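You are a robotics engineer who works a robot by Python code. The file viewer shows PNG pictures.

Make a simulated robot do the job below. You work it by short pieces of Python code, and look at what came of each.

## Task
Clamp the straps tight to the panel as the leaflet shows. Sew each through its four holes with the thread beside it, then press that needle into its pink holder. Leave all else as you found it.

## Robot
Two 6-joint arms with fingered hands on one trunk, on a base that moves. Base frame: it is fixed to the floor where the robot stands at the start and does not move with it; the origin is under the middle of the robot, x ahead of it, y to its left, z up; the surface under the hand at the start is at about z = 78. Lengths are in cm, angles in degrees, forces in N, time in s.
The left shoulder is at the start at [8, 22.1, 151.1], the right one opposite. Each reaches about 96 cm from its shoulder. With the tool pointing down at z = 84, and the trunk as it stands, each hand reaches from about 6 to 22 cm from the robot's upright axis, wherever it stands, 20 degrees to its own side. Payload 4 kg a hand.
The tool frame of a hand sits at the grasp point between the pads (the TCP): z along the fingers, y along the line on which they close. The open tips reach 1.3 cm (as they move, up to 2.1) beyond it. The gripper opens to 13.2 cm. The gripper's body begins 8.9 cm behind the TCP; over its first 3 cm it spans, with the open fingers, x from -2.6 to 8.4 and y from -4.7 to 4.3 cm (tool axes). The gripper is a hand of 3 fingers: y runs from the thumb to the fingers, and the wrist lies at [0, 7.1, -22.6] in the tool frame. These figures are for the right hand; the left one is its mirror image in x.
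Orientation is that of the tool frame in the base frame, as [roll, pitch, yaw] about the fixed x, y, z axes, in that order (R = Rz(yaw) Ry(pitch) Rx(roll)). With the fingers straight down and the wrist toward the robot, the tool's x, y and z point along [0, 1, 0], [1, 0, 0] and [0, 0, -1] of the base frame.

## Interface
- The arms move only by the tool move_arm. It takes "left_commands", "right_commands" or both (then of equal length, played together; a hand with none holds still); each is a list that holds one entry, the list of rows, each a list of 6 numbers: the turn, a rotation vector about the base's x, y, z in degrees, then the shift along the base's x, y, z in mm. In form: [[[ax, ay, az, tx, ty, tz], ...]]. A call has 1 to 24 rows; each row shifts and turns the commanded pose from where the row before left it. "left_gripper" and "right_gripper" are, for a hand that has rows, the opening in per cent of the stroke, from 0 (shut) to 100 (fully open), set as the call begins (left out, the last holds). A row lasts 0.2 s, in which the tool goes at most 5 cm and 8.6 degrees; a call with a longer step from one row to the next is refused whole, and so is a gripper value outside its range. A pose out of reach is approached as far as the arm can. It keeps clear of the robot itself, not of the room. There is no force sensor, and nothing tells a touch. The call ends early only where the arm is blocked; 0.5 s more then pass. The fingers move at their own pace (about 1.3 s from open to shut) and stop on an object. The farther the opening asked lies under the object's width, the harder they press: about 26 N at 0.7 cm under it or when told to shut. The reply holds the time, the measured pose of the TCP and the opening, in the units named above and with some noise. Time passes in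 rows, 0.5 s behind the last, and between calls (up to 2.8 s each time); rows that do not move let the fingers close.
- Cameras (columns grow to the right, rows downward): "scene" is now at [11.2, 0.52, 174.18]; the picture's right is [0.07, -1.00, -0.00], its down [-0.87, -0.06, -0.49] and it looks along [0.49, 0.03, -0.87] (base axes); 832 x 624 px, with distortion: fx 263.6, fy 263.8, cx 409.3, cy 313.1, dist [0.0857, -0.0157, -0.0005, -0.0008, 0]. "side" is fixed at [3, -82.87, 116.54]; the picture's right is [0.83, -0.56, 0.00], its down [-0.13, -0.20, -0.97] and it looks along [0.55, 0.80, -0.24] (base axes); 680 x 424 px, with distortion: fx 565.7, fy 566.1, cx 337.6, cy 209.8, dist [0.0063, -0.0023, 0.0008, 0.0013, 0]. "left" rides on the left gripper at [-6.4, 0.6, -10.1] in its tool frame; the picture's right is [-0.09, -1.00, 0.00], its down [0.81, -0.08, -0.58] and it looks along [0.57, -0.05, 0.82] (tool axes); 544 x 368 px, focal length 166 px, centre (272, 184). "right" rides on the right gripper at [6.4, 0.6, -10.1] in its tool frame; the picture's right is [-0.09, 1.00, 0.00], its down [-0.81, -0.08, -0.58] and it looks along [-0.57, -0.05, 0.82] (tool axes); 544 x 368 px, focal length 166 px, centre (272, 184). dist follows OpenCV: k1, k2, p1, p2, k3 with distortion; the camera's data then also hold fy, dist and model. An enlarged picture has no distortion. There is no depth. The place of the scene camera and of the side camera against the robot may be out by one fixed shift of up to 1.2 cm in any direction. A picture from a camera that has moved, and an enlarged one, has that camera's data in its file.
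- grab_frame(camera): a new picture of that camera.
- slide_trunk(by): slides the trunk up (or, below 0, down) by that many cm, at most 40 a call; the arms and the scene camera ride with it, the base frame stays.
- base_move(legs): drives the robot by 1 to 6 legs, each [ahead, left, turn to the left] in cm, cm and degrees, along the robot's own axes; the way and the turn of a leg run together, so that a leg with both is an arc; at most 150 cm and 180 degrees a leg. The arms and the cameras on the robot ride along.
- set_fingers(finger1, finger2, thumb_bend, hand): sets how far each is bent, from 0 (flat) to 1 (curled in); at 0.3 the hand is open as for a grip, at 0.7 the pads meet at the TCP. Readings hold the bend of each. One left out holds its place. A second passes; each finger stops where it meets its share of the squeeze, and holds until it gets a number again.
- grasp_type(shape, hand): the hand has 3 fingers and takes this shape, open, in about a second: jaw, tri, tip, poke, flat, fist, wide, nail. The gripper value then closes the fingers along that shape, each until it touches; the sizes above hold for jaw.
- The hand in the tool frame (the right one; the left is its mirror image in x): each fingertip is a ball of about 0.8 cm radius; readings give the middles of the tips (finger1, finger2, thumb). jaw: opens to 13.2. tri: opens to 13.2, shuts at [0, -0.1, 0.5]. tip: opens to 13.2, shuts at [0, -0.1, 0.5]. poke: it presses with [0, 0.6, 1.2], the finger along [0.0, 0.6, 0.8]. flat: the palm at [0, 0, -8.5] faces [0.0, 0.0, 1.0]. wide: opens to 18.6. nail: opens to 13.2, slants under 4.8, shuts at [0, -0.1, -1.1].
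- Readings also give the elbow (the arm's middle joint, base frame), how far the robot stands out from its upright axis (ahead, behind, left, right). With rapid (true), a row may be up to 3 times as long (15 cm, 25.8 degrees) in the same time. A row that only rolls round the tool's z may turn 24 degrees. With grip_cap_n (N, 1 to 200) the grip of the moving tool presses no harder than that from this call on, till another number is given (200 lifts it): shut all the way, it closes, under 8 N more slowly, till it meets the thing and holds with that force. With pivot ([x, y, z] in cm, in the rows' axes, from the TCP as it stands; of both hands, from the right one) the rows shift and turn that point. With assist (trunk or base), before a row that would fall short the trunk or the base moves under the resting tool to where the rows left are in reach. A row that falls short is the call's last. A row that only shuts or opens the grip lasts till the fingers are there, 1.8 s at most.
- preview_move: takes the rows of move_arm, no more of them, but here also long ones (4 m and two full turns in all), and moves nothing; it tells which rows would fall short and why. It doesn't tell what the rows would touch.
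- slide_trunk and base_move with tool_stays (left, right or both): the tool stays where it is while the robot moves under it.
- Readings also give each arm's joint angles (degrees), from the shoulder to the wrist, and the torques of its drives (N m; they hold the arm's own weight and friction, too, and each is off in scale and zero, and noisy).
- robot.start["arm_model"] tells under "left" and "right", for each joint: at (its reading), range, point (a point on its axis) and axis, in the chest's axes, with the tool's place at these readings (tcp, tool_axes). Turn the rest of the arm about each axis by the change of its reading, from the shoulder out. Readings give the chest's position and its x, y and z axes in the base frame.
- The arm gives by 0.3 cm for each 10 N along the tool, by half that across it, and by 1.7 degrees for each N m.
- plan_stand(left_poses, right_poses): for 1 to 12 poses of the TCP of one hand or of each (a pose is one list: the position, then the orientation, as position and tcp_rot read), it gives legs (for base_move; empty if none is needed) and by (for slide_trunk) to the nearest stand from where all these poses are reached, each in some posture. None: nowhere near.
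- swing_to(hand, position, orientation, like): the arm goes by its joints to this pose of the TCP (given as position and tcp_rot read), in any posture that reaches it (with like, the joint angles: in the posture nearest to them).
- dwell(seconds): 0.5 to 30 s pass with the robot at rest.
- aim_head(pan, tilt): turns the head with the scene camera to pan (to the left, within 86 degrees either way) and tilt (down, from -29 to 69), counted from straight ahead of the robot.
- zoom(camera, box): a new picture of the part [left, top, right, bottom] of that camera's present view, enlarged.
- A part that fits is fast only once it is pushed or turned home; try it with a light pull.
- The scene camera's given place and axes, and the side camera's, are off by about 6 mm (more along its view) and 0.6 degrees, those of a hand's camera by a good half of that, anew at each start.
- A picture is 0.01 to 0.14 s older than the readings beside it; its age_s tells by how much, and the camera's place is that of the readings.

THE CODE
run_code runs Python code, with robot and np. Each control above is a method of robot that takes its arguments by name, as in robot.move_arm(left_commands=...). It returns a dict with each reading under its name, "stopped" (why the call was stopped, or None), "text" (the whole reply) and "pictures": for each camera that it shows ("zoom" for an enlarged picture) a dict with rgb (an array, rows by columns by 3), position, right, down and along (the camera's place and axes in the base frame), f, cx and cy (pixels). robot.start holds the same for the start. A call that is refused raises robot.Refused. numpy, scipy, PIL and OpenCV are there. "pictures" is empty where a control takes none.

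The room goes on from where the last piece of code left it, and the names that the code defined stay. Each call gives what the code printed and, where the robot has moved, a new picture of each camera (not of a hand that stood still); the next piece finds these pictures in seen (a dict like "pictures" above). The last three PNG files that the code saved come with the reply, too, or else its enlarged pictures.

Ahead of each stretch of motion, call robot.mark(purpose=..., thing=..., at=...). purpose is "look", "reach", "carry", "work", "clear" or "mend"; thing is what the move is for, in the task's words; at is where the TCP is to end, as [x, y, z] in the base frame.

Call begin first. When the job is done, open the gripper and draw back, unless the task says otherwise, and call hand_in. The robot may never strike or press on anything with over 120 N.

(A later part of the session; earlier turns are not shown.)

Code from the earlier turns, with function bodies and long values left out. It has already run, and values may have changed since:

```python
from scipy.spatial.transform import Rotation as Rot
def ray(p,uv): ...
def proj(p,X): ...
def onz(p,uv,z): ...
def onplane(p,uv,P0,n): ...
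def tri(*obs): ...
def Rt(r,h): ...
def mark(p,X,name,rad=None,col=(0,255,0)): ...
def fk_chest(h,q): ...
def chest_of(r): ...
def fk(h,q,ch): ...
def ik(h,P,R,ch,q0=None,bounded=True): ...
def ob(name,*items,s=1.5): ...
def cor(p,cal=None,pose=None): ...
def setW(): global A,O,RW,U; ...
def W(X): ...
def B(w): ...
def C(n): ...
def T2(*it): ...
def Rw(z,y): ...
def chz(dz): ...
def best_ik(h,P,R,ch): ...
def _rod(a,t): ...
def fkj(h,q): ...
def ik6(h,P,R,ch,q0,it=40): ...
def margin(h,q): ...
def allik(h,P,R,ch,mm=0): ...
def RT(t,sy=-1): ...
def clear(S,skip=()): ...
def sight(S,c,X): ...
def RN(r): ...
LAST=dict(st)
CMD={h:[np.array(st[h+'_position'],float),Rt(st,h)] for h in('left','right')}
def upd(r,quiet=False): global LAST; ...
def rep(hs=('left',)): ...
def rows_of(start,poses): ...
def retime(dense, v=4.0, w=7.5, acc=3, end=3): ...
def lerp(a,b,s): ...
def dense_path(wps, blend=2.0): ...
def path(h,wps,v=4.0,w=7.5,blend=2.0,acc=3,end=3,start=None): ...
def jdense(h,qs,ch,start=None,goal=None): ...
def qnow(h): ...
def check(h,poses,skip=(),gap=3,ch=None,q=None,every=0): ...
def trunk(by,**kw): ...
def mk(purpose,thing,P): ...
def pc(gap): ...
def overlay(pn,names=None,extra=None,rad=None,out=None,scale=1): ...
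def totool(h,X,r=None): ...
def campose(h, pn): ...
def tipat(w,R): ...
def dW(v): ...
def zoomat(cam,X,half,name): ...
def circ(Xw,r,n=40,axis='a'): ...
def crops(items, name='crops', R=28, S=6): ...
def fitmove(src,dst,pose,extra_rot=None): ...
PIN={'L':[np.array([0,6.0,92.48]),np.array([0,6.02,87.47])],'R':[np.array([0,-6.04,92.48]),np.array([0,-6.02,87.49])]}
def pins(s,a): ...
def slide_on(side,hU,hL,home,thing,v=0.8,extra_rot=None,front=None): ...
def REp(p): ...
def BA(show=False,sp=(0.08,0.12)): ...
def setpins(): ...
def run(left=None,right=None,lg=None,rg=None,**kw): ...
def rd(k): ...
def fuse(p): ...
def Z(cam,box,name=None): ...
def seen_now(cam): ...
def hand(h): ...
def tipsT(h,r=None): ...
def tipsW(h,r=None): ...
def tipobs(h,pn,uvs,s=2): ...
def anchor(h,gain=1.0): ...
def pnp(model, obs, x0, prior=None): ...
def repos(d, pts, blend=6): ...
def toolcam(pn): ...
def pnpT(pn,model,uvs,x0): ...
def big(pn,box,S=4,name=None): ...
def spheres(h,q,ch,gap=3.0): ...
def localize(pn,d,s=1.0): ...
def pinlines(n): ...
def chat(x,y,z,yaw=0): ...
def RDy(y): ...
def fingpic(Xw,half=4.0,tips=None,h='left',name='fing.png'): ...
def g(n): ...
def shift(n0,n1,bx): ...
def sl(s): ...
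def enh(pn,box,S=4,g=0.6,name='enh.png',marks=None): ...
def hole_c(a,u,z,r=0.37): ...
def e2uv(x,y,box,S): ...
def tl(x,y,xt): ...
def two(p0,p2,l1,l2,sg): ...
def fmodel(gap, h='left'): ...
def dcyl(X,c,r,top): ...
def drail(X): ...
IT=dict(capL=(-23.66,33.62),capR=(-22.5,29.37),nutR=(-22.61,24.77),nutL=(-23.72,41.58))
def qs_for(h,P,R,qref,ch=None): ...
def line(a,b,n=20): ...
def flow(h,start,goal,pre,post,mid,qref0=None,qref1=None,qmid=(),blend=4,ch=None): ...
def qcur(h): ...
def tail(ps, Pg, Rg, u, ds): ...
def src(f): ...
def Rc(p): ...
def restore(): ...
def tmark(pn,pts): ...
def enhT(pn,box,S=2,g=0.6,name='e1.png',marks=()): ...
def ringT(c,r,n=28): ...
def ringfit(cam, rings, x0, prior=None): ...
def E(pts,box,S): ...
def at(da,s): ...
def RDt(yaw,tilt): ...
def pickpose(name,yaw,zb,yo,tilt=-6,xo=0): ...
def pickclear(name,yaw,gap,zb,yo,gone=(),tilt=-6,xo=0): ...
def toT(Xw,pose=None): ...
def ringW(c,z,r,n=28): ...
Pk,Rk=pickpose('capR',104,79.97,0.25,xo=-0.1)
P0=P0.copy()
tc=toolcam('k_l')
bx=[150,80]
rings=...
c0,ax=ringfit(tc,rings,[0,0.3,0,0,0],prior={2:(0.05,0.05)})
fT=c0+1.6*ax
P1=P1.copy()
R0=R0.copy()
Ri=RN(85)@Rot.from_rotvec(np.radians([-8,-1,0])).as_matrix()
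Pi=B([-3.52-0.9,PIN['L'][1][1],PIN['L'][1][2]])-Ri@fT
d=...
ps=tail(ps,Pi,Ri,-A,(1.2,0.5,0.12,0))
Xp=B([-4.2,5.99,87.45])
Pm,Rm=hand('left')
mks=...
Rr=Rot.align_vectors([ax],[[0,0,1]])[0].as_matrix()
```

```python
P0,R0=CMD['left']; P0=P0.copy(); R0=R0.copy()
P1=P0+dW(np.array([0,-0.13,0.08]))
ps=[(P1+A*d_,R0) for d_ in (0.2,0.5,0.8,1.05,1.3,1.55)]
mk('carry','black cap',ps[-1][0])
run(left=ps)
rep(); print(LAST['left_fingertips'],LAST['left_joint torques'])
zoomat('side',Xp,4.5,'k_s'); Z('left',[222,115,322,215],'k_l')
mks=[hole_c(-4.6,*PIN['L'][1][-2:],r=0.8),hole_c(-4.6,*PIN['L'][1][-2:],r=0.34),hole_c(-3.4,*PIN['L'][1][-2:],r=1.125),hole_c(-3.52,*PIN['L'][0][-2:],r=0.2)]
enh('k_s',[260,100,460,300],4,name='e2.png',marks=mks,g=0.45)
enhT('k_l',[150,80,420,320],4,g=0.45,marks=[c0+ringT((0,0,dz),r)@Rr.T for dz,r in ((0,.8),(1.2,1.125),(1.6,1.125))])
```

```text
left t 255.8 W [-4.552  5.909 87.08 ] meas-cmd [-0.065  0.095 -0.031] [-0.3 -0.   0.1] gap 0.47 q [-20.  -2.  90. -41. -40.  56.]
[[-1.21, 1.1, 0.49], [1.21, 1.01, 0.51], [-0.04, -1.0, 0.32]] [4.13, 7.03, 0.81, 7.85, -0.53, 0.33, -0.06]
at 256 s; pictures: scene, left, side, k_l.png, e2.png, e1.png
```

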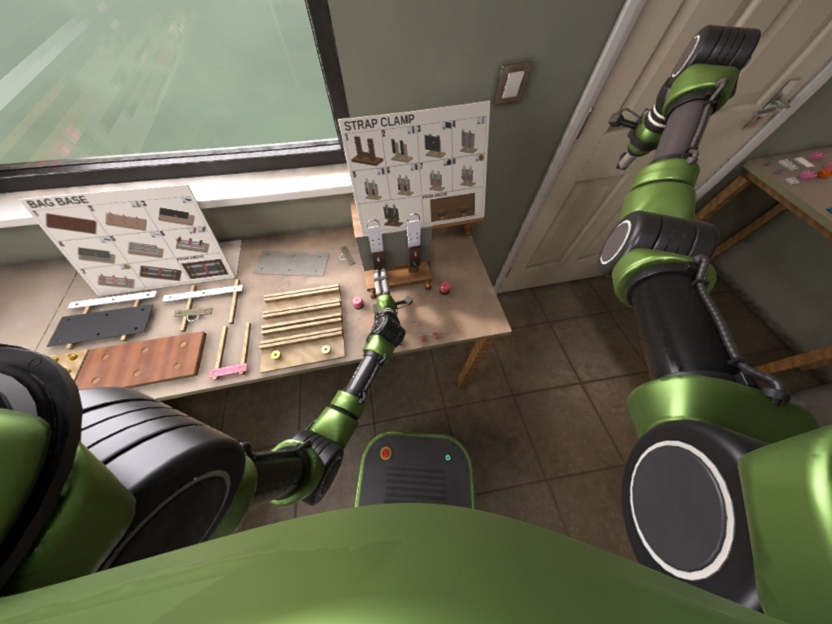

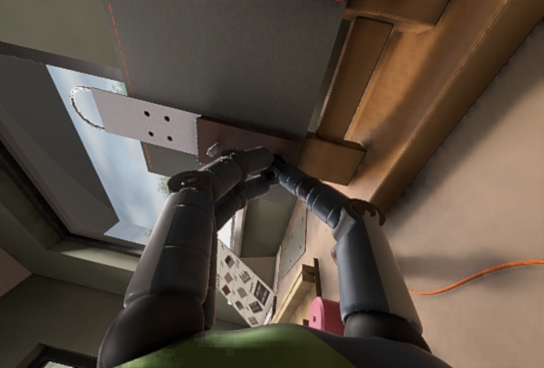

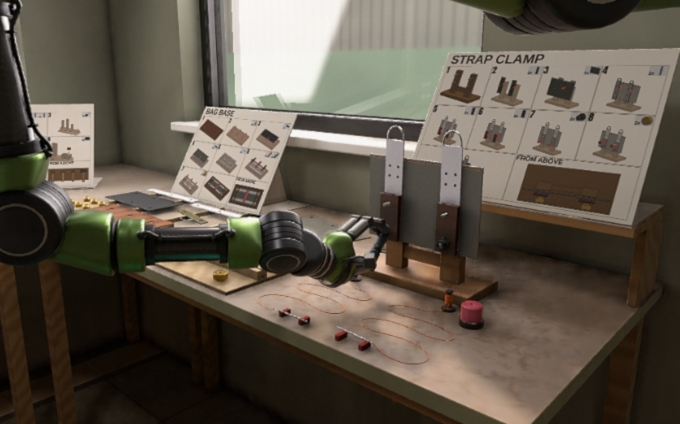

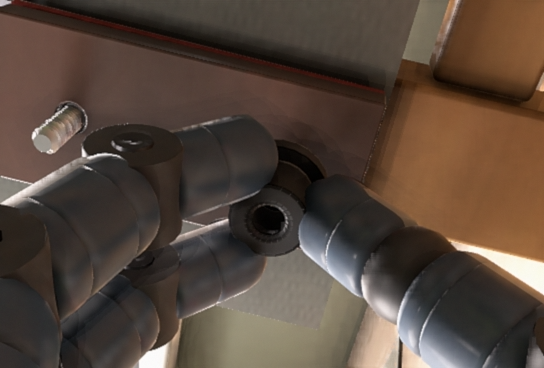

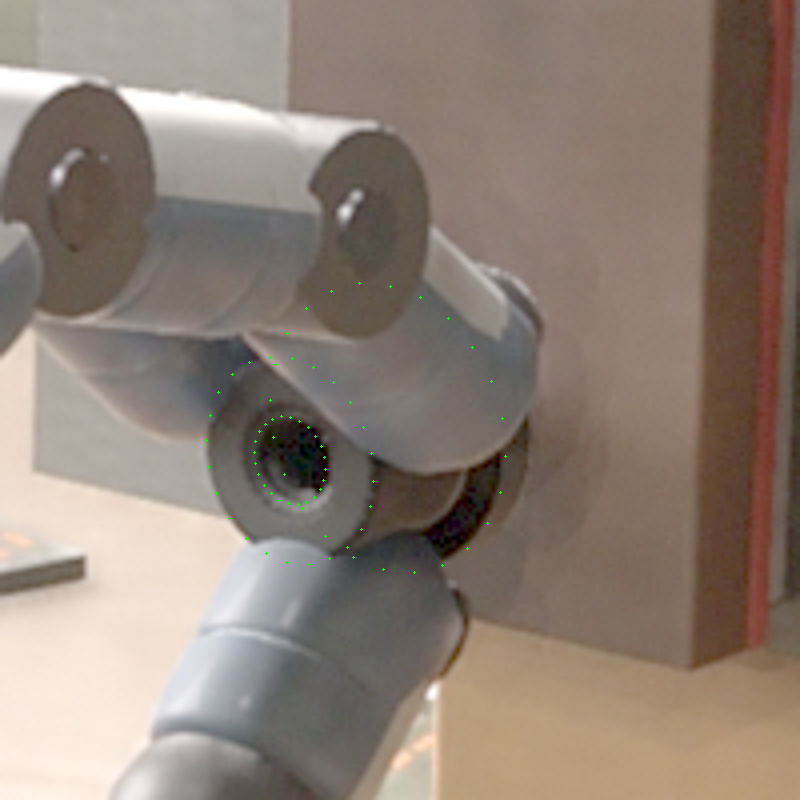

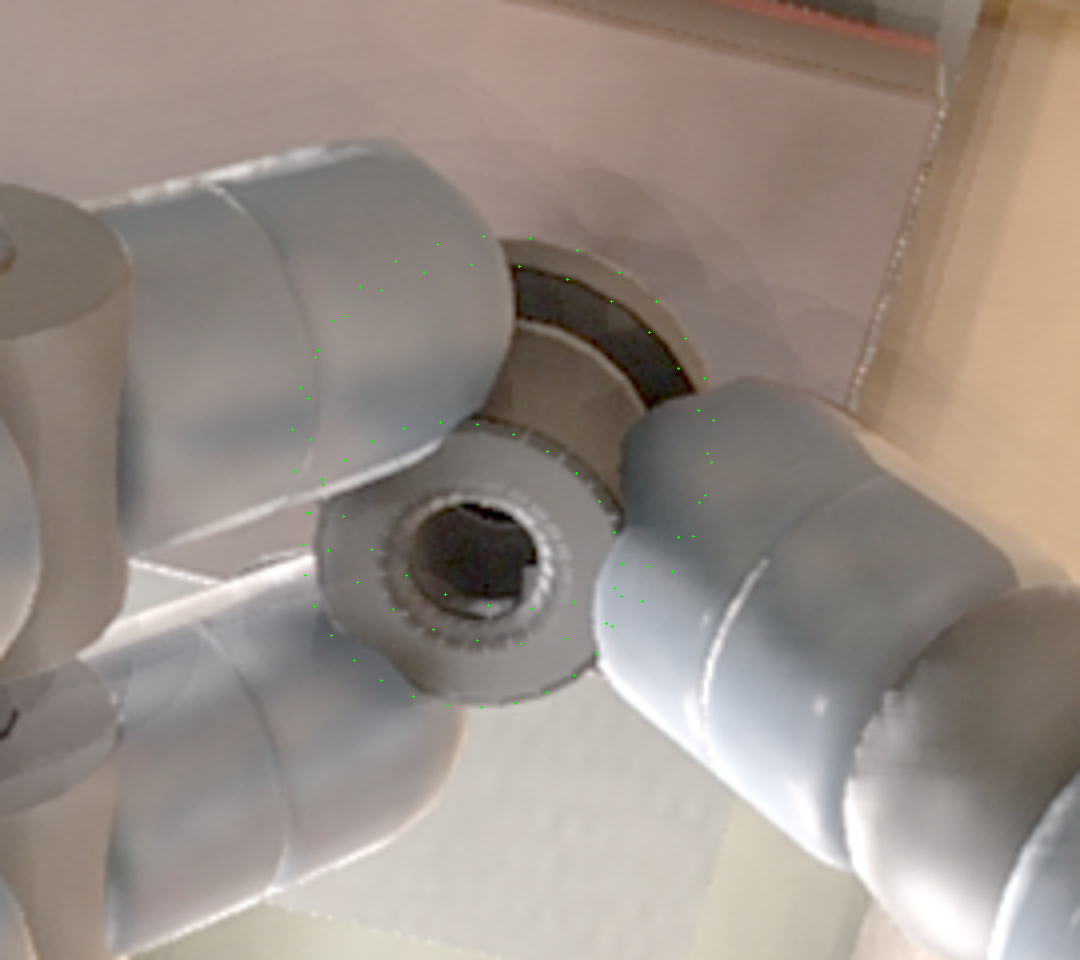

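```python
P0,R0=CMD['left']; P0=P0.copy(); R0=R0.copy()
ps=[(P0+A*d_,R0) for d_ in (0.25,0.55,0.8,1.05,1.3,1.5,1.65)]
mk('work','black cap',ps[-1][0])
run(left=ps)
rep(); print(LAST['left_fingertips'],LAST['left_joint torques'])
zoomat('side',Xp,4.5,'k_s'); Z('left',[222,115,322,215],'k_l')
mks=[hole_c(-3.65,*PIN['L'][1][-2:],r=0.8),hole_c(-3.65,*PIN['L'][1][-2:],r=0.34),hole_c(-2.05,*PIN['L'][1][-2:],r=1.125),hole_c(-3.52,*PIN['L'][0][-2:],r=0.2),np.array([B([-2.05,4.0,z]) for z in np.linspace(85.7,94.2,30)])]
enh('k_s',[270,20,490,300],4,name='e2.png',marks=mks,g=0.45)
enhT('k_l',[150,80,420,320],4,g=0.45)
```

```text
left t 257.7 W [-3.56   5.923 86.94 ] meas-cmd [-0.723  0.109 -0.171] [-0.2 -0.   0.1] gap 0.57 q [-19.  -1.  88. -40. -39.  55.]
[[-1.22, 1.21, 0.56], [1.17, 1.22, 0.44], [0.0, -0.77, 0.12]] [7.88, 12.48, 0.92, 9.39, -0.67, 0.47, -0.03]
at 258 s; pictures: scene, left, side, k_l.png, e2.png, e1.png
```

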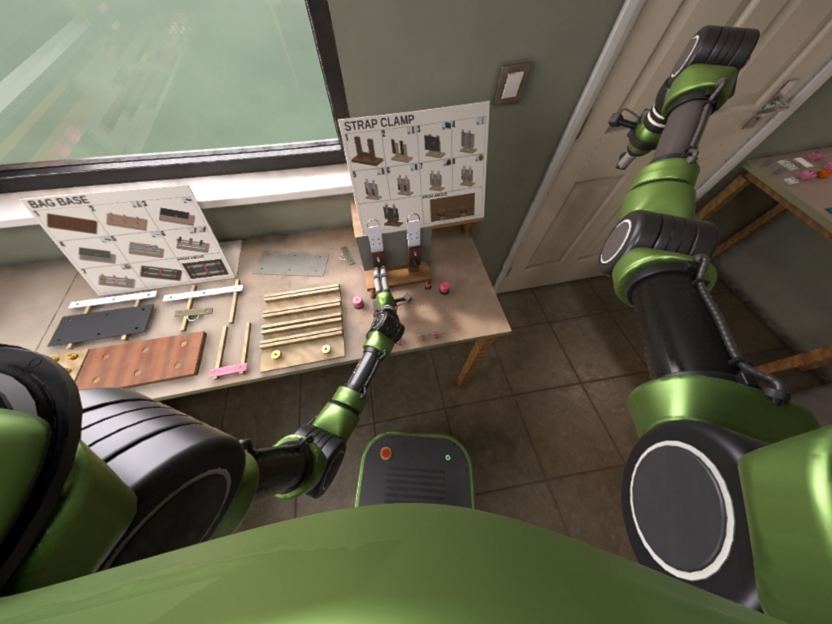

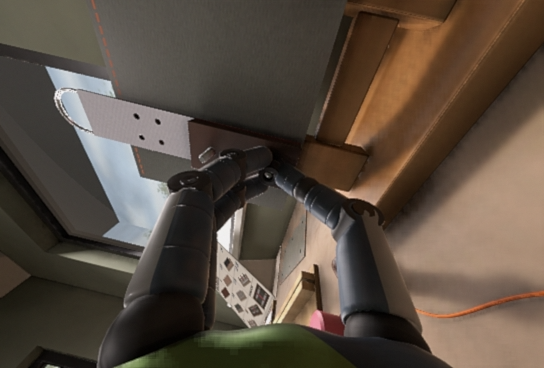

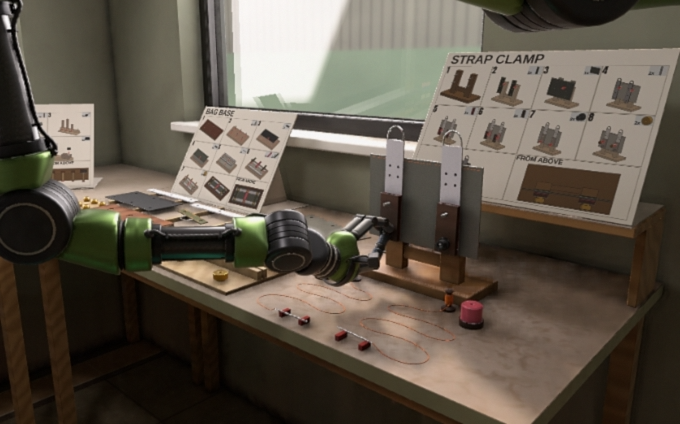

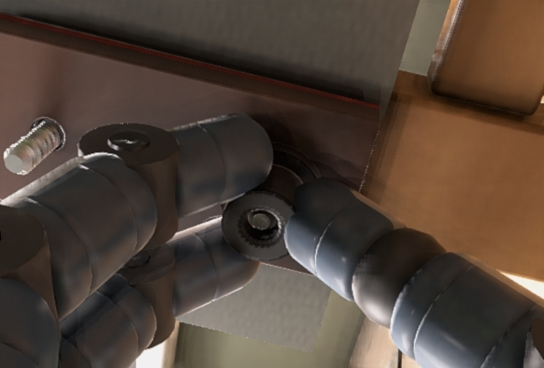

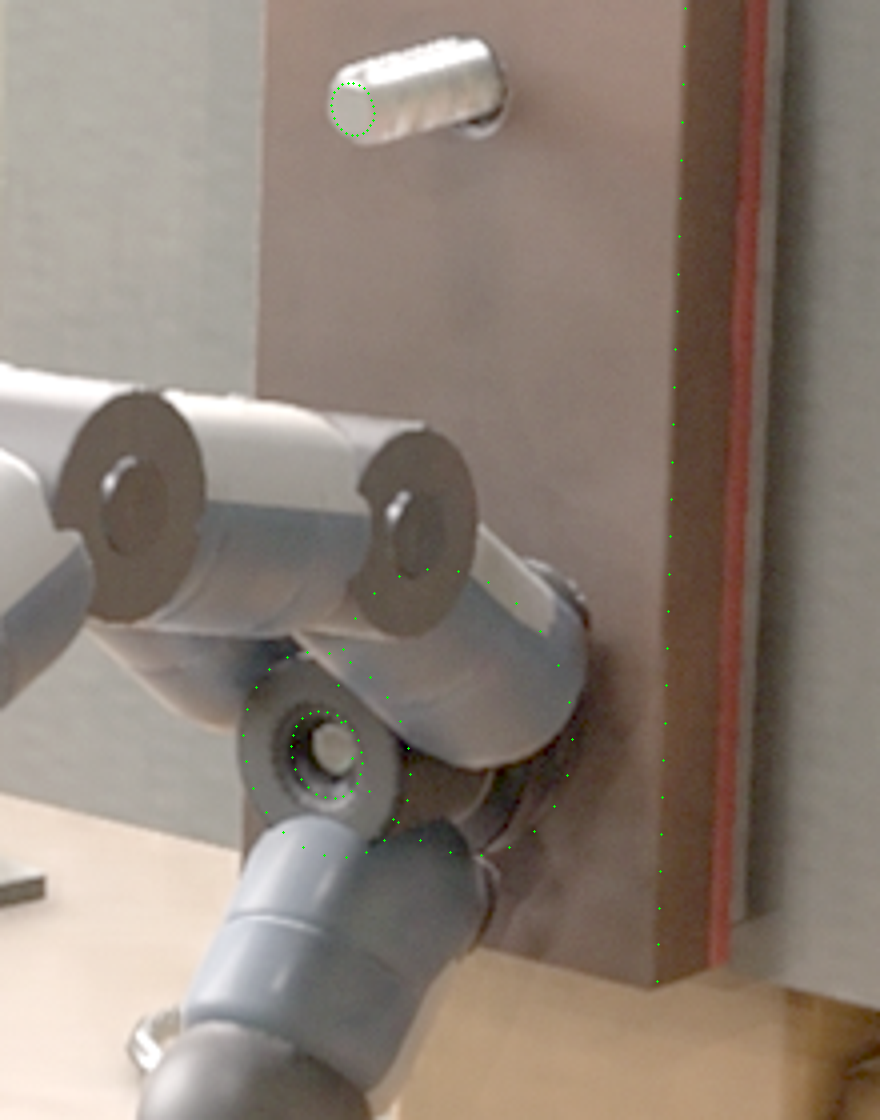

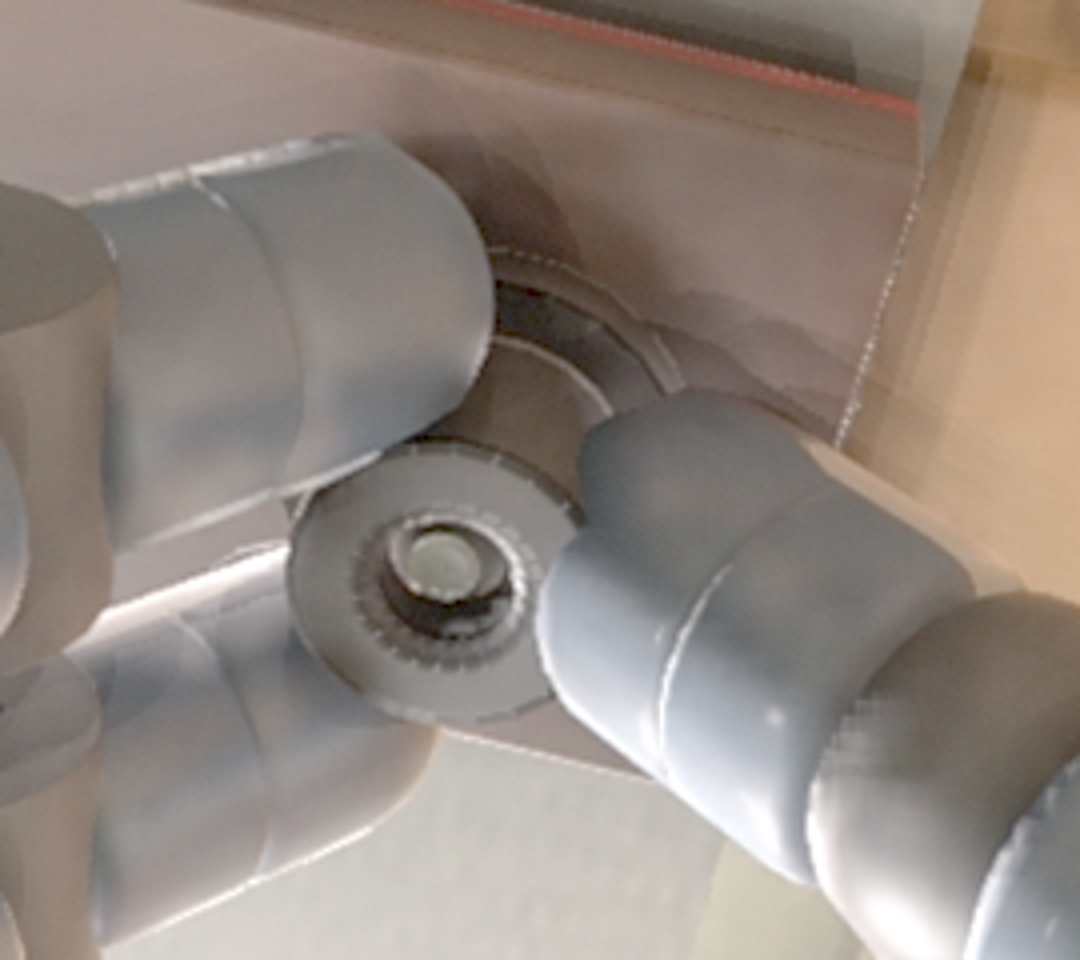

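```python
P0,R0=CMD['left']; P0=P0.copy(); R0=R0.copy()
ps=[(P0-A*d_,R0) for d_ in (0.25,0.5,0.7,0.85,0.95)]
mk('work','black cap',ps[-1][0])
run(left=ps)
rep(); print(LAST['left_fingertips'],LAST['left_joint torques'])
zoomat('side',Xp,4.5,'k_s'); Z('left',[222,115,322,215],'k_l')
enh('k_s',[270,20,490,300],4,name='e2.png',marks=mks,g=0.45)
enhT('k_l',[150,80,420,320],4,g=0.45)
```

```text
left t 259.3 W [-3.73   5.944 87.14 ] meas-cmd [0.057 0.13  0.029] [0.  0.2 0.1] gap 0.48 q [-19.  -2.  89. -40. -40.  55.]
[[-1.21, 1.09, 0.64], [1.14, 1.11, 0.5], [0.02, -0.9, 0.22]] [4.79, 6.3, 0.61, 7.62, -0.48, 0.36, 0.01]
at 259 s; pictures: scene, side, k_l.png, e2.png, e1.png
```

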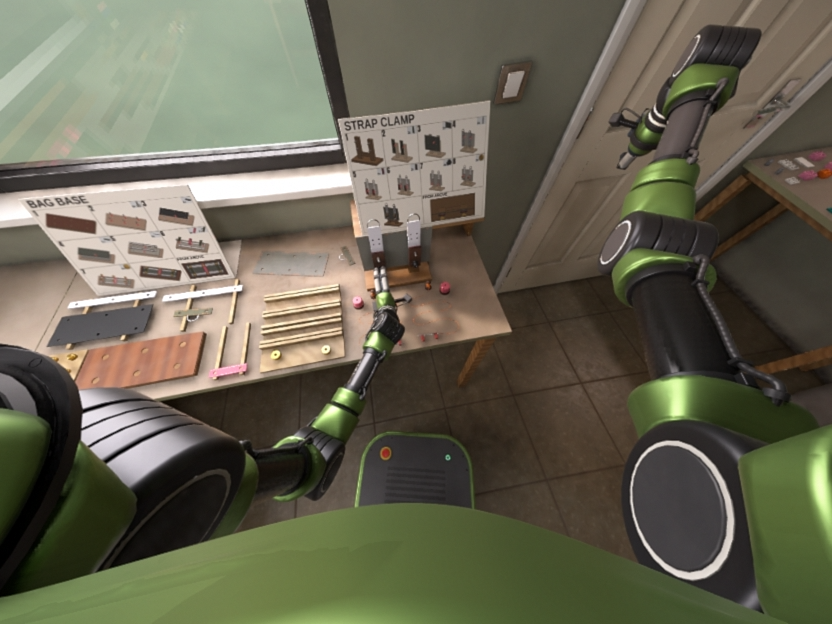

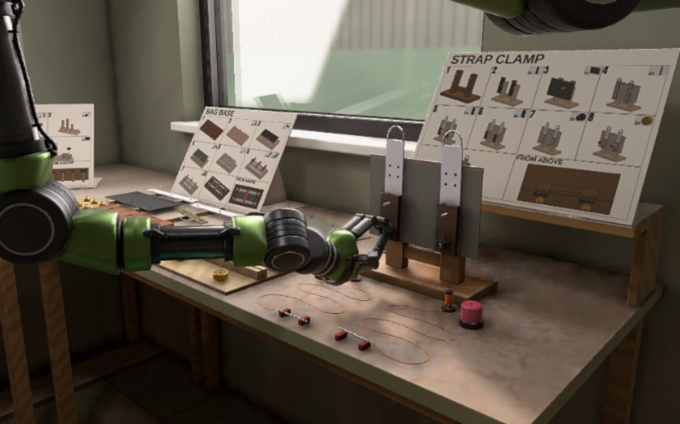

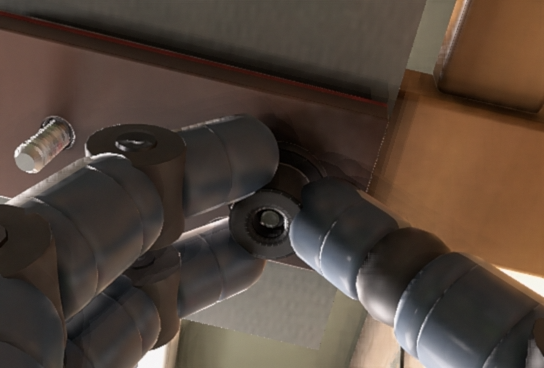

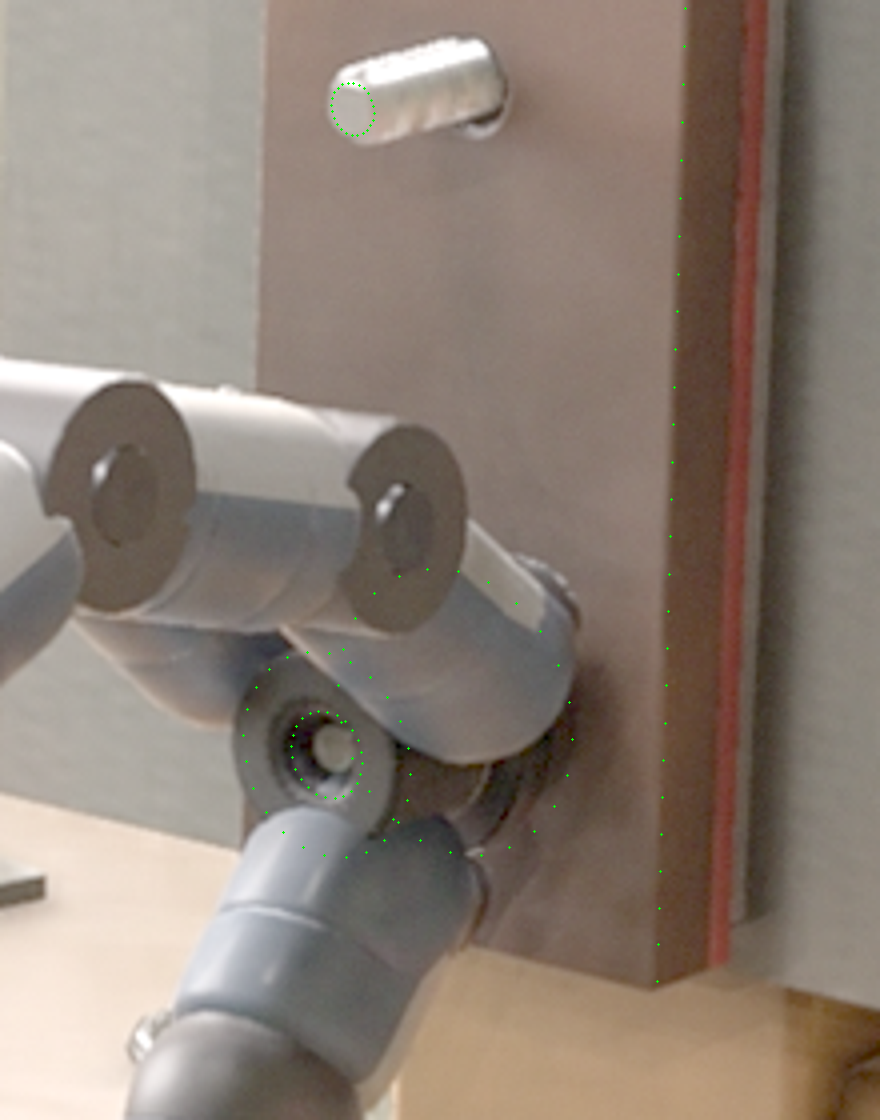

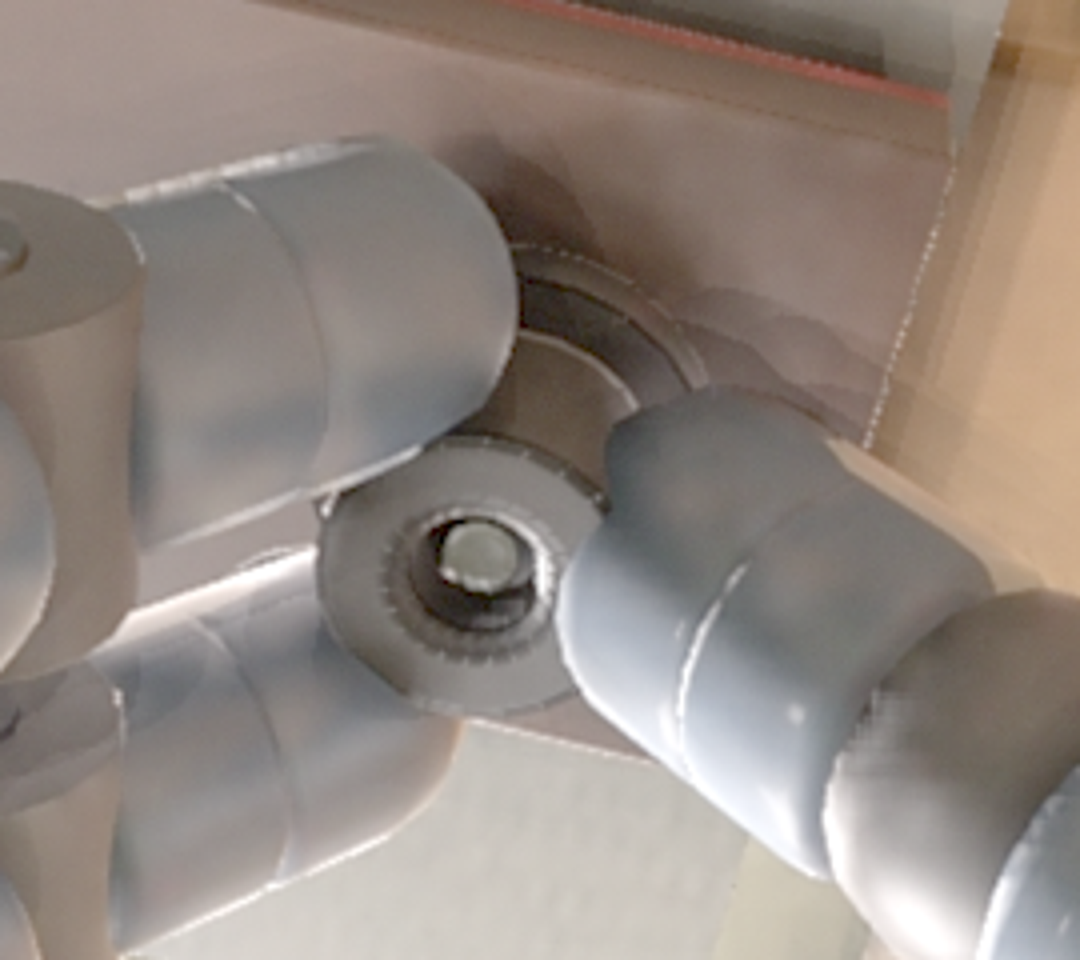

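```python
P0,R0=CMD['left']; P0=P0.copy(); R0=R0.copy()
ps=[(P0-A*d_,R0) for d_ in (0.12,0.25)]
run(left=ps)
rep(); print(LAST['left_fingertips'],LAST['left_joint torques'])
zoomat('side',Xp,4.5,'k_s'); Z('left',[222,115,322,215],'k_l')
enh('k_s',[270,20,490,300],4,name='e2.png',marks=mks,g=0.45)
enhT('k_l',[150,80,420,320],4,g=0.45)
```

```text
left t 260.0 W [-3.798  5.961 87.11 ] meas-cmd [ 0.239  0.146 -0.001] [ 0.   0.3 -0. ] gap 0.48 q [-20.  -2.  89. -40. -40.  55.]
[[-1.21, 1.09, 0.64], [1.14, 1.11, 0.5], [0.02, -0.9, 0.22]] [2.74, 3.36, 0.55, 7.96, -0.38, 0.29, -0.06]
at 260 s; pictures: scene, side, k_l.png, e2.png, e1.png
```

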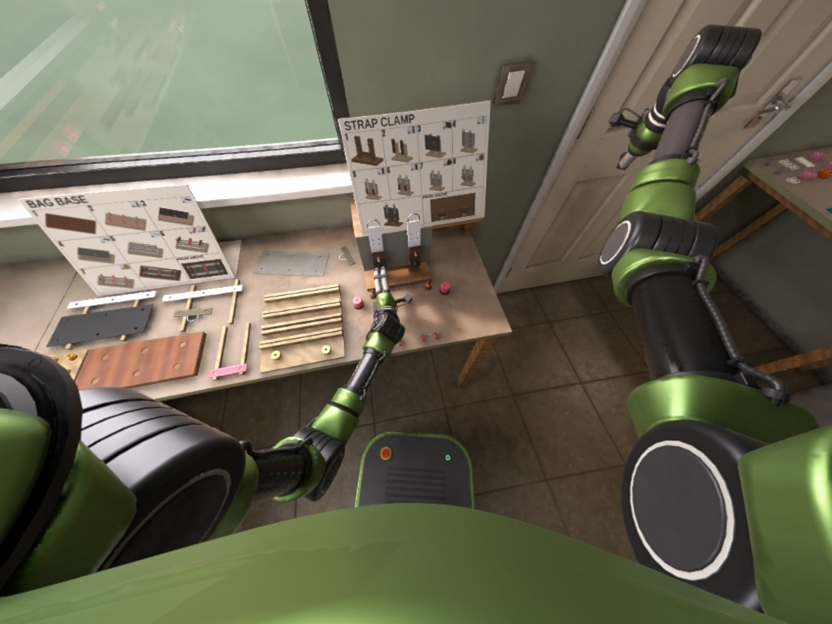

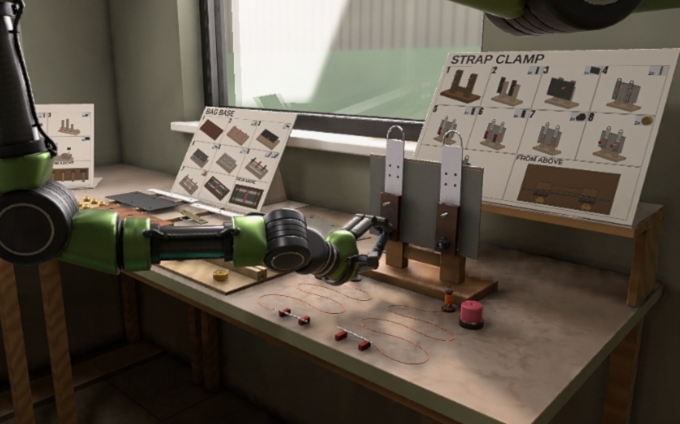

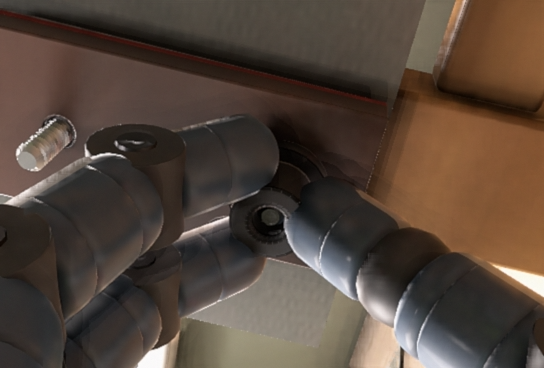

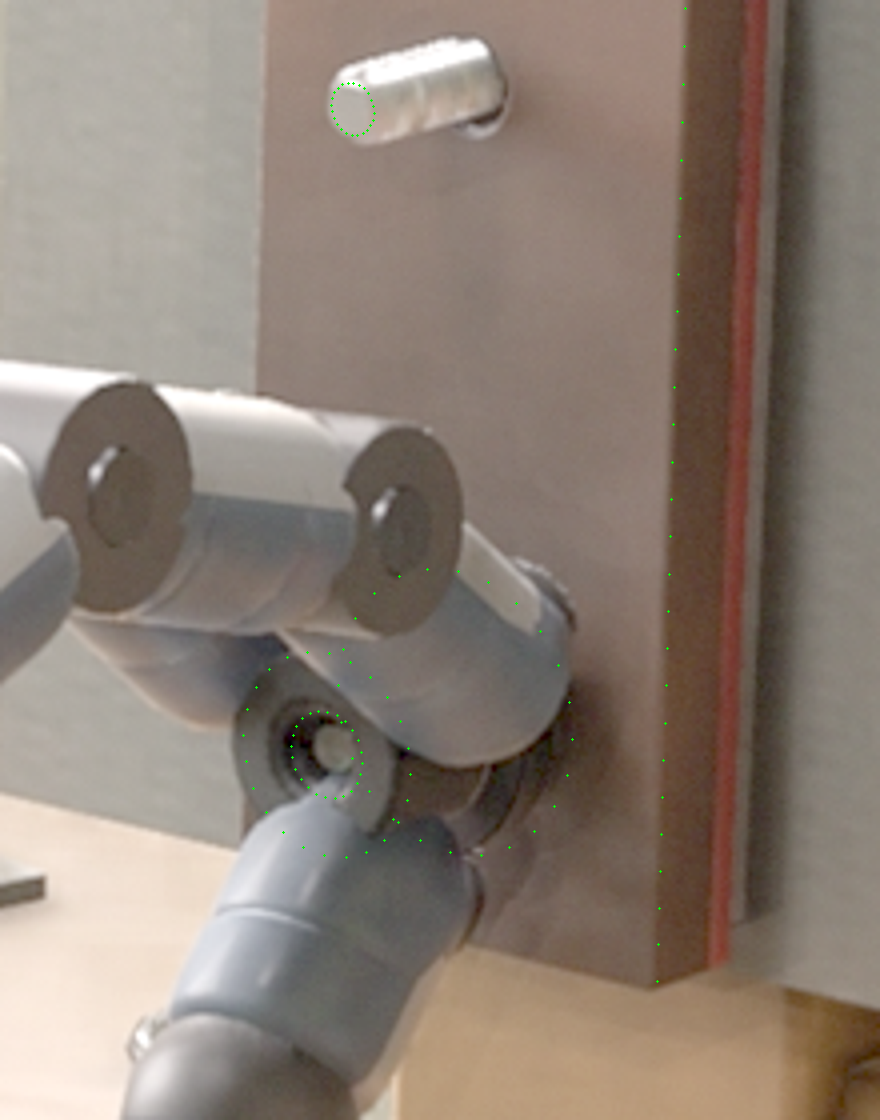

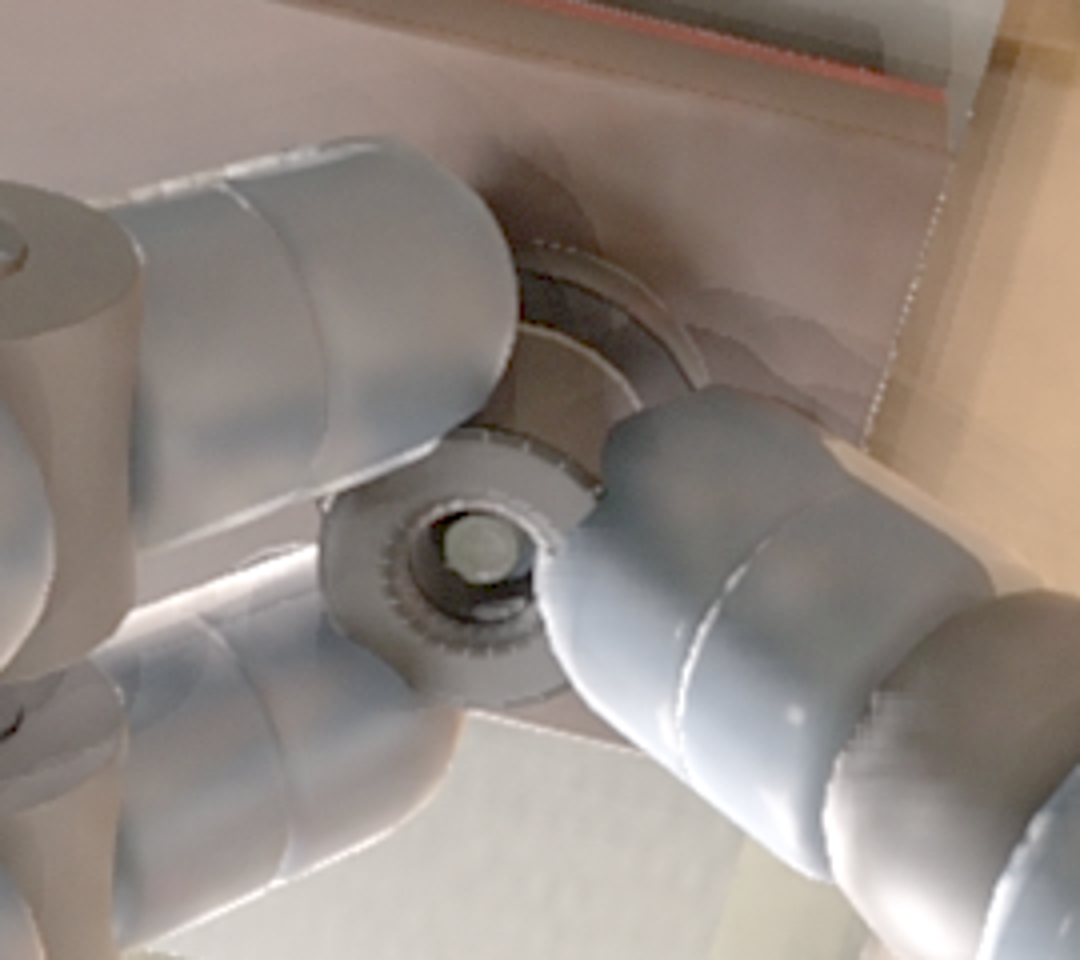

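```python
ch=chest_of(LAST)
for s in 'LR':
    q=np.array([-19,1,92,-32,-52,43.]); print(s)
    res={}
    for rng in (range(90,-61,-15),range(90,301,15)):
        q=qs_for('left',B([-4.0,PIN[s][0][1],PIN[s][0][2]]),RN(90),[-19,1,92,-32,-52,43.])
        for r__ in rng:
            q,e=ik6('left',B([-4.0,PIN[s][0][1],PIN[s][0][2]]),RN(r__),ch,q)
            res[r__]=(np.round(q).tolist(),np.round(np.max(np.abs(e)),2),clear(spheres('left',q,ch,2.3),skip=('redR','redL','sR','sL','pan','gL','gR','postL','postR'))[:2])
    for k in sorted(res): print(k,res[k])
for nm in ('nutR','nutL'):
    for yaw in (-150,-135,-120,-105,120,135,150):
        print(nm,yaw,pickclear(nm,yaw,3.5,79.85,0.12,('capL','capR'),tilt=0))
```

```text
L
-60 ([-15.0, -1.0, 80.0, 187.0, -45.0, -45.0], np.float64(0.0), [(2.4, 'table', 'wrist'), (5.4, 'spoolL', 'finger')])
-45 ([-13.0, -2.0, 84.0, 174.0, -36.0, -46.0], np.float64(0.0), [(3.5, 'table', 'wrist'), (5.7, 'spoolL', 'finger')])
-30 ([-11.0, -4.0, 87.0, 157.0, -27.0, -42.0], np.float64(0.0), [(4.9, 'table', 'wrist'), (6.4, 'spoolL', 'finger')])
-15 ([-10.0, -5.0, 91.0, 131.0, -20.0, -28.0], np.float64(0.0), [(6.7, 'table', 'wrist'), (7.4, 'spoolL', 'finger')])
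0 ([-10.0, -5.0, 95.0, 91.0, -16.0, -1.0], np.float64(0.0), [(7.7, 'leaflet', 'tip'), (8.5, 'table', 'wrist')])
15 ([-10.0, -5.0, 98.0, 50.0, -19.0, 28.0], np.float64(0.0), [(8.0, 'leaflet', 'tip'), (9.0, 'table', 'box')])
30 ([-11.0, -5.0, 101.0, 23.0, -27.0, 42.0], np.float64(0.0), [(7.8, 'leaflet', 'tip'), (9.4, 'table', 'box')])
45 ([-13.0, -4.0, 102.0, 6.0, -35.0, 46.0], np.float64(0.0), [(7.6, 'leaflet', 'tip'), (8.7, 'spoolL', 'finger')])
60 ([-15.0, -3.0, 103.0, -7.0, -44.0, 46.0], np.float64(0.0), [(7.4, 'spoolL', 'finger'), (7.5, 'leaflet', 'tip')])
75 ([-17.0, -2.0, 103.0, -19.0, -53.0, 43.0], np.float64(0.0), [(6.3, 'spoolL', 'finger'), (7.4, 'leaflet', 'tip')])
90 ([-20.0, -0.0, 101.0, -29.0, -60.0, 39.0], np.float64(0.0), [(5.5, 'spoolL', 'finger'), (7.3, 'leaflet', 'tip')])
105 ([-22.0, 1.0, 99.0, -39.0, -66.0, 34.0], np.float64(0.0), [(5.2, 'spoolL', 'finger'), (7.4, 'leaflet', 'tip')])
120 ([-24.0, 3.0, 96.0, -50.0, -72.0, 28.0], np.float64(0.0), [(5.4, 'spoolL', 'finger'), (7.3, 'holdL', 'finger')])
135 ([-26.0, 4.0, 93.0, -60.0, -76.0, 22.0], np.float64(0.0), [(6.2, 'spoolL', 'finger'), (7.4, 'holdL', 'finger')])
150 ([-27.0, 5.0, 89.0, -70.0, -79.0, 15.0], np.float64(0.0), [(6.5, 'table', 'cam'), (7.3, 'spoolL', 'finger')])
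165 ([-27.0, 6.0, 85.0, -80.0, -81.0, 8.0], np.float64(0.0), [(5.7, 'table', 'cam'), (7.8, 'spoolL', 'cam')])
180 ([-28.0, 7.0, 81.0, -90.0, -82.0, 2.0], np.float64(0.0), [(5.3, 'table', 'cam'), (6.8, 'spoolL', 'cam')])
195 ([-28.0, 7.0, 78.0, -100.0, -81.0, -5.0], np.float64(0.0), [(5.4, 'table', 'cam'), (6.3, 'spoolL', 'cam')])
210 ([-27.0, 7.0, 75.0, -111.0, -80.0, -12.0], np.float64(0.0), [(4.9, 'table', 'wrist'), (5.6, 'holdL', 'cam')])
225 ([-26.0, 6.0, 73.0, -121.0, -77.0, -19.0], np.float64(0.0), [(3.5, 'table', 'wrist'), (5.5, 'holdL', 'cam')])
240 ([-24.0, 6.0, 73.0, -131.0, -73.0, -26.0], np.float64(0.0), [(2.4, 'table', 'wrist'), (6.1, 'holdL', 'cam')])
255 ([-22.0, 4.0, 73.0, -141.0, -68.0, -32.0], np.float64(0.0), [(1.6, 'table', 'wrist'), (5.7, 'spoolL', 'finger')])
270 ([-20.0, 3.0, 74.0, -151.0, -61.0, -38.0], np.float64(0.0), [(1.4, 'table', 'wrist'), (5.4, 'spoolL', 'finger')])
285 ([-17.0, 1.0, 77.0, -162.0, -54.0, -42.0], np.float64(0.0), [(1.7, 'table', 'wrist'), (5.6, 'spoolL', 'finger')])
300 ([-15.0, -1.0, 80.0, -173.0, -45.0, -45.0], np.float64(0.0), [(2.4, 'table', 'wrist'), (5.4, 'spoolL', 'finger')])
R
-60 ([-29.0, 11.0, 66.0, 22.0, 51.0, 117.0], np.float64(0.0), [(2.4, 'table', 'wrist'), (6.5, 'spoolR', 'finger')])
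-45 ([-28.0, 9.0, 71.0, 15.0, 39.0, 110.0], np.float64(0.0), [(3.5, 'table', 'wrist'), (7.2, 'leaflet', 'tip')])
-30 ([-27.0, 7.0, 76.0, 9.0, 27.0, 104.0], np.float64(0.0), [(5.0, 'table', 'wrist'), (7.3, 'leaflet', 'tip')])
-15 ([-26.0, 5.0, 80.0, 2.0, 14.0, 99.0], np.float64(0.0), [(6.7, 'table', 'wrist'), (7.5, 'leaflet', 'tip')])
0 ([-26.0, 5.0, 84.0, -30.0, 1.0, 120.0], np.float64(0.0), [(7.7, 'leaflet', 'tip'), (8.5, 'table', 'wrist')])
15 ([-26.0, 5.0, 87.0, -3.0, -11.0, 81.0], np.float64(0.0), [(8.0, 'leaflet', 'tip'), (8.5, 'spoolR', 'finger')])
30 ([-27.0, 5.0, 89.0, -10.0, -24.0, 77.0], np.float64(0.0), [(7.3, 'spoolR', 'finger'), (7.8, 'leaflet', 'tip')])
45 ([-28.0, 6.0, 91.0, -17.0, -35.0, 71.0], np.float64(0.0), [(6.2, 'spoolR', 'finger'), (7.4, 'holdR', 'finger')])
60 ([-29.0, 8.0, 90.0, -23.0, -46.0, 65.0], np.float64(0.0), [(5.4, 'spoolR', 'finger'), (7.3, 'holdR', 'finger')])
75 ([-31.0, 10.0, 89.0, -30.0, -56.0, 59.0], np.float64(0.0), [(5.2, 'spoolR', 'finger'), (7.4, 'leaflet', 'tip')])
90 ([-32.0, 12.0, 87.0, -38.0, -65.0, 52.0], np.float64(0.0), [(5.5, 'spoolR', 'finger'), (7.3, 'leaflet', 'tip')])
105 ([-34.0, 14.0, 84.0, -45.0, -72.0, 45.0], np.float64(0.0), [(6.3, 'spoolR', 'finger'), (7.4, 'leaflet', 'tip')])
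120 ([-35.0, 16.0, 80.0, -54.0, -78.0, 38.0], np.float64(0.0), [(6.9, 'holdR', 'cam'), (7.4, 'spoolR', 'finger')])
135 ([-36.0, 18.0, 75.0, -62.0, -83.0, 31.0], np.float64(0.0), [(5.8, 'holdR', 'cam'), (7.5, 'spoolR', 'cam')])
150 ([-37.0, 20.0, 70.0, -71.0, -87.0, 23.0], np.float64(0.0), [(5.4, 'holdR', 'cam'), (6.5, 'table', 'cam')])
165 ([-38.0, 21.0, 65.0, -80.0, -90.0, 16.0], np.float64(0.0), [(5.7, 'table', 'cam'), (5.8, 'holdR', 'cam')])
180 ([-38.0, 22.0, 60.0, -90.0, -92.0, 8.0], np.float64(0.0), [(5.3, 'table', 'cam'), (6.4, 'spoolR', 'cam')])
195 ([-38.0, 23.0, 56.0, -99.0, -92.0, -1.0], np.float64(0.0), [(5.4, 'table', 'cam'), (7.1, 'spoolR', 'cam')])
210 ([-37.0, 23.0, 53.0, -109.0, -92.0, -9.0], np.float64(0.0), [(5.0, 'table', 'wrist'), (6.4, 'spoolR', 'finger')])
225 ([-36.0, 22.0, 51.0, -118.0, -90.0, -19.0], np.float64(0.0), [(3.5, 'table', 'wrist'), (5.7, 'spoolR', 'finger')])
240 ([-35.0, 21.0, 51.0, -128.0, -86.0, -28.0], np.float64(0.0), [(2.4, 'table', 'wrist'), (5.4, 'spoolR', 'finger')])
255 ([-34.0, 19.0, 53.0, -136.0, -79.0, -38.0], np.float64(0.0), [(1.7, 'table', 'wrist'), (5.7, 'spoolR', 'finger')])
270 ([-32.0, 16.0, 56.0, -144.0, -72.0, -47.0], np.float64(0.0), [(1.4, 'table', 'wrist'), (5.4, 'spoolR', 'finger')])
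285 ([-31.0, 14.0, 61.0, -152.0, -62.0, -55.0], np.float64(0.0), [(1.7, 'table', 'wrist'), (5.7, 'spoolR', 'finger')])
300 ([-29.0, 11.0, 66.0, -158.0, -51.0, -63.0], np.float64(0.0), [(2.4, 'table', 'wrist'), (6.5, 'spoolR', 'finger')])
nutR -150 {'rail': 0.55, 'board': 0.14, 'nutR': 0.48}
nutR -135 {'rail': 1.05, 'board': 0.14, 'nutR': 0.48}
nutR -120 {'board': 0.14, 'nutR': 0.48}
nutR -105 {'board': 0.14, 'nutR': 0.48}
nutR 120 {'board': 0.14, 'nutR': 0.48}
nutR 135 {'rail': 1.05, 'board': 0.14, 'nutR': 0.48}
nutR 150 {'rail': 0.55, 'board': 0.14, 'nutR': 0.48}
nutL -150 {'rail': -0.51, 'board': 0.14, 'nutL': 0.48}
nutL -135 {'rail': -0.04, 'board': 0.14, 'nutL': 0.48}
nutL -120 {'rail': 0.61, 'board': 0.14, 'nutL': 0.48}
nutL -105 {'board': 0.14, 'nutL': 0.48}
nutL 120 {'rail': 0.61, 'board': 0.14, 'nutL': 0.48}
nutL 135 {'rail': -0.04, 'board': 0.14, 'nutL': 0.48}
nutL 150 {'rail': -0.51, 'board': 0.14, 'nutL': 0.48}
at 260 s; pictures: none, as the robot has not moved
```

```python
P0,R0=CMD['left']; P0=P0.copy(); R0=R0.copy()
CMD['left'][0]=P0=P0+dW(np.array([-0.1,0.13,0]))
Pk,Rk=pickpose('nutR',125,79.88,0.12,tilt=0)
d=flow('left',(P0,R0),(Pk,Rk),-A*2.8,np.array([0,0,2.5]),[B([-14,11,89]),B([-22,22,87.5])],qref1=[20,-6,113,30,-92,120])
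ps=retime(d,v=4.0,w=7.5,acc=4,end=4)
ps=[(P0,R0),(P0-A*0.1,R0)]+tail(ps,Pk,Rk,[0,0,1],(2.9,1.9,1.1,0.45,0.1,0))
check('left',ps,gap=3.5,every=3)
mk('reach','brass nut',Pk)
run(left=ps,lg=pc(3.6))
rep(); print(LAST['left_fingertips'])
Z('left',[202,100,342,240],'k_l'); zoomat('side',B([-24.9,26.6,80.3]),4.5,'k_s')
enhT('k_l',[0,0,544,368],2,marks=[toT(ringW(IT['nutR'],80.28,1.38)),ringT((0,0.12,0.07),0.35)])
```

```text
0 [-4.1  5.9 87.1] [-20.  -1.  88. -40. -40.  55.] [(-0.3, 'redL', 'tip'), (1.2, 'pan', 'tip')]
   3 [-7.   6.  87.1] [-22.  -5.  92. -42. -42.  58.] [(2.0, 'redL', 'tip'), (2.2, 'table', 'finger')]
   6 [-10.    7.6  87.7] [-28.  -5.  99. -39. -57.  75.] [(3.6, 'table', 'finger'), (3.7, 'spoolL', 'tip')]
   9 [-12.9  10.2  88.5] [-29.  -5. 106. -32. -70.  89.] [(5.7, 'spoolL', 'tip'), (5.8, 'table', 'finger')]
   12 [-15.6  13.3  88.7] [-26.  -5. 114. -23. -79. 101.] [(6.0, 'holdL', 'tip'), (7.4, 'table', 'tip')]
   15 [-18.2  16.8  88.2] [-18.  -6. 121. -11. -85. 112.] [(7.3, 'rack', 'tip'), (7.4, 'holdL', 'tip')]
   18 [-20.9  20.6  87.6] [ -5.  -8. 127.   4. -89. 120.] [(5.3, 'rack', 'tip'), (6.4, 'nuts', 'tip')]
   21 [-23.6  24.5  85.6] [ 13. -11. 127.  24. -91. 123.] [(3.5, 'rack', 'tip'), (3.8, 'nuts', 'tip')]
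   24 [-24.8  26.6  82.2] [ 24. -11. 121.  36. -91. 122.] [(0.6, 'nuts', 'tip'), (1.8, 'rack', 'tip')]
   27 [-24.8  26.6  80.4] [ 24. -12. 119.  36. -88. 120.] [(-0.8, 'nuts', 'tip'), (1.0, 'rack', 'tip')]
left 29 rows; ikerr 0.0 joint margin (np.float64(18.9), 20, array([  6., -10., 128.,  17., -90., 122.])) max step 7 end q [ 24. -12. 119.  36. -88. 120.] 
   clear [(-0.8, 'nuts', 'tip', 26), (-0.3, 'redL', 'tip', 0), (1.0, 'rack', 'tip', 27), (1.0, 'table', 'tip', 28)]
left t 267.6 W [-24.834  26.477  80.42 ] meas-cmd [-0.002 -0.075  0.07 ] [ 0.  -0.2  0. ] gap 3.71 q [ 25. -12. 120.  36. -88. 119.]
[[-1.15, 2.56, 0.54], [1.22, 2.6, 0.46], [-0.04, -2.71, 0.51]]
at 268 s; pictures: scene, left, side, k_l.png, k_s.png, e1.png
```

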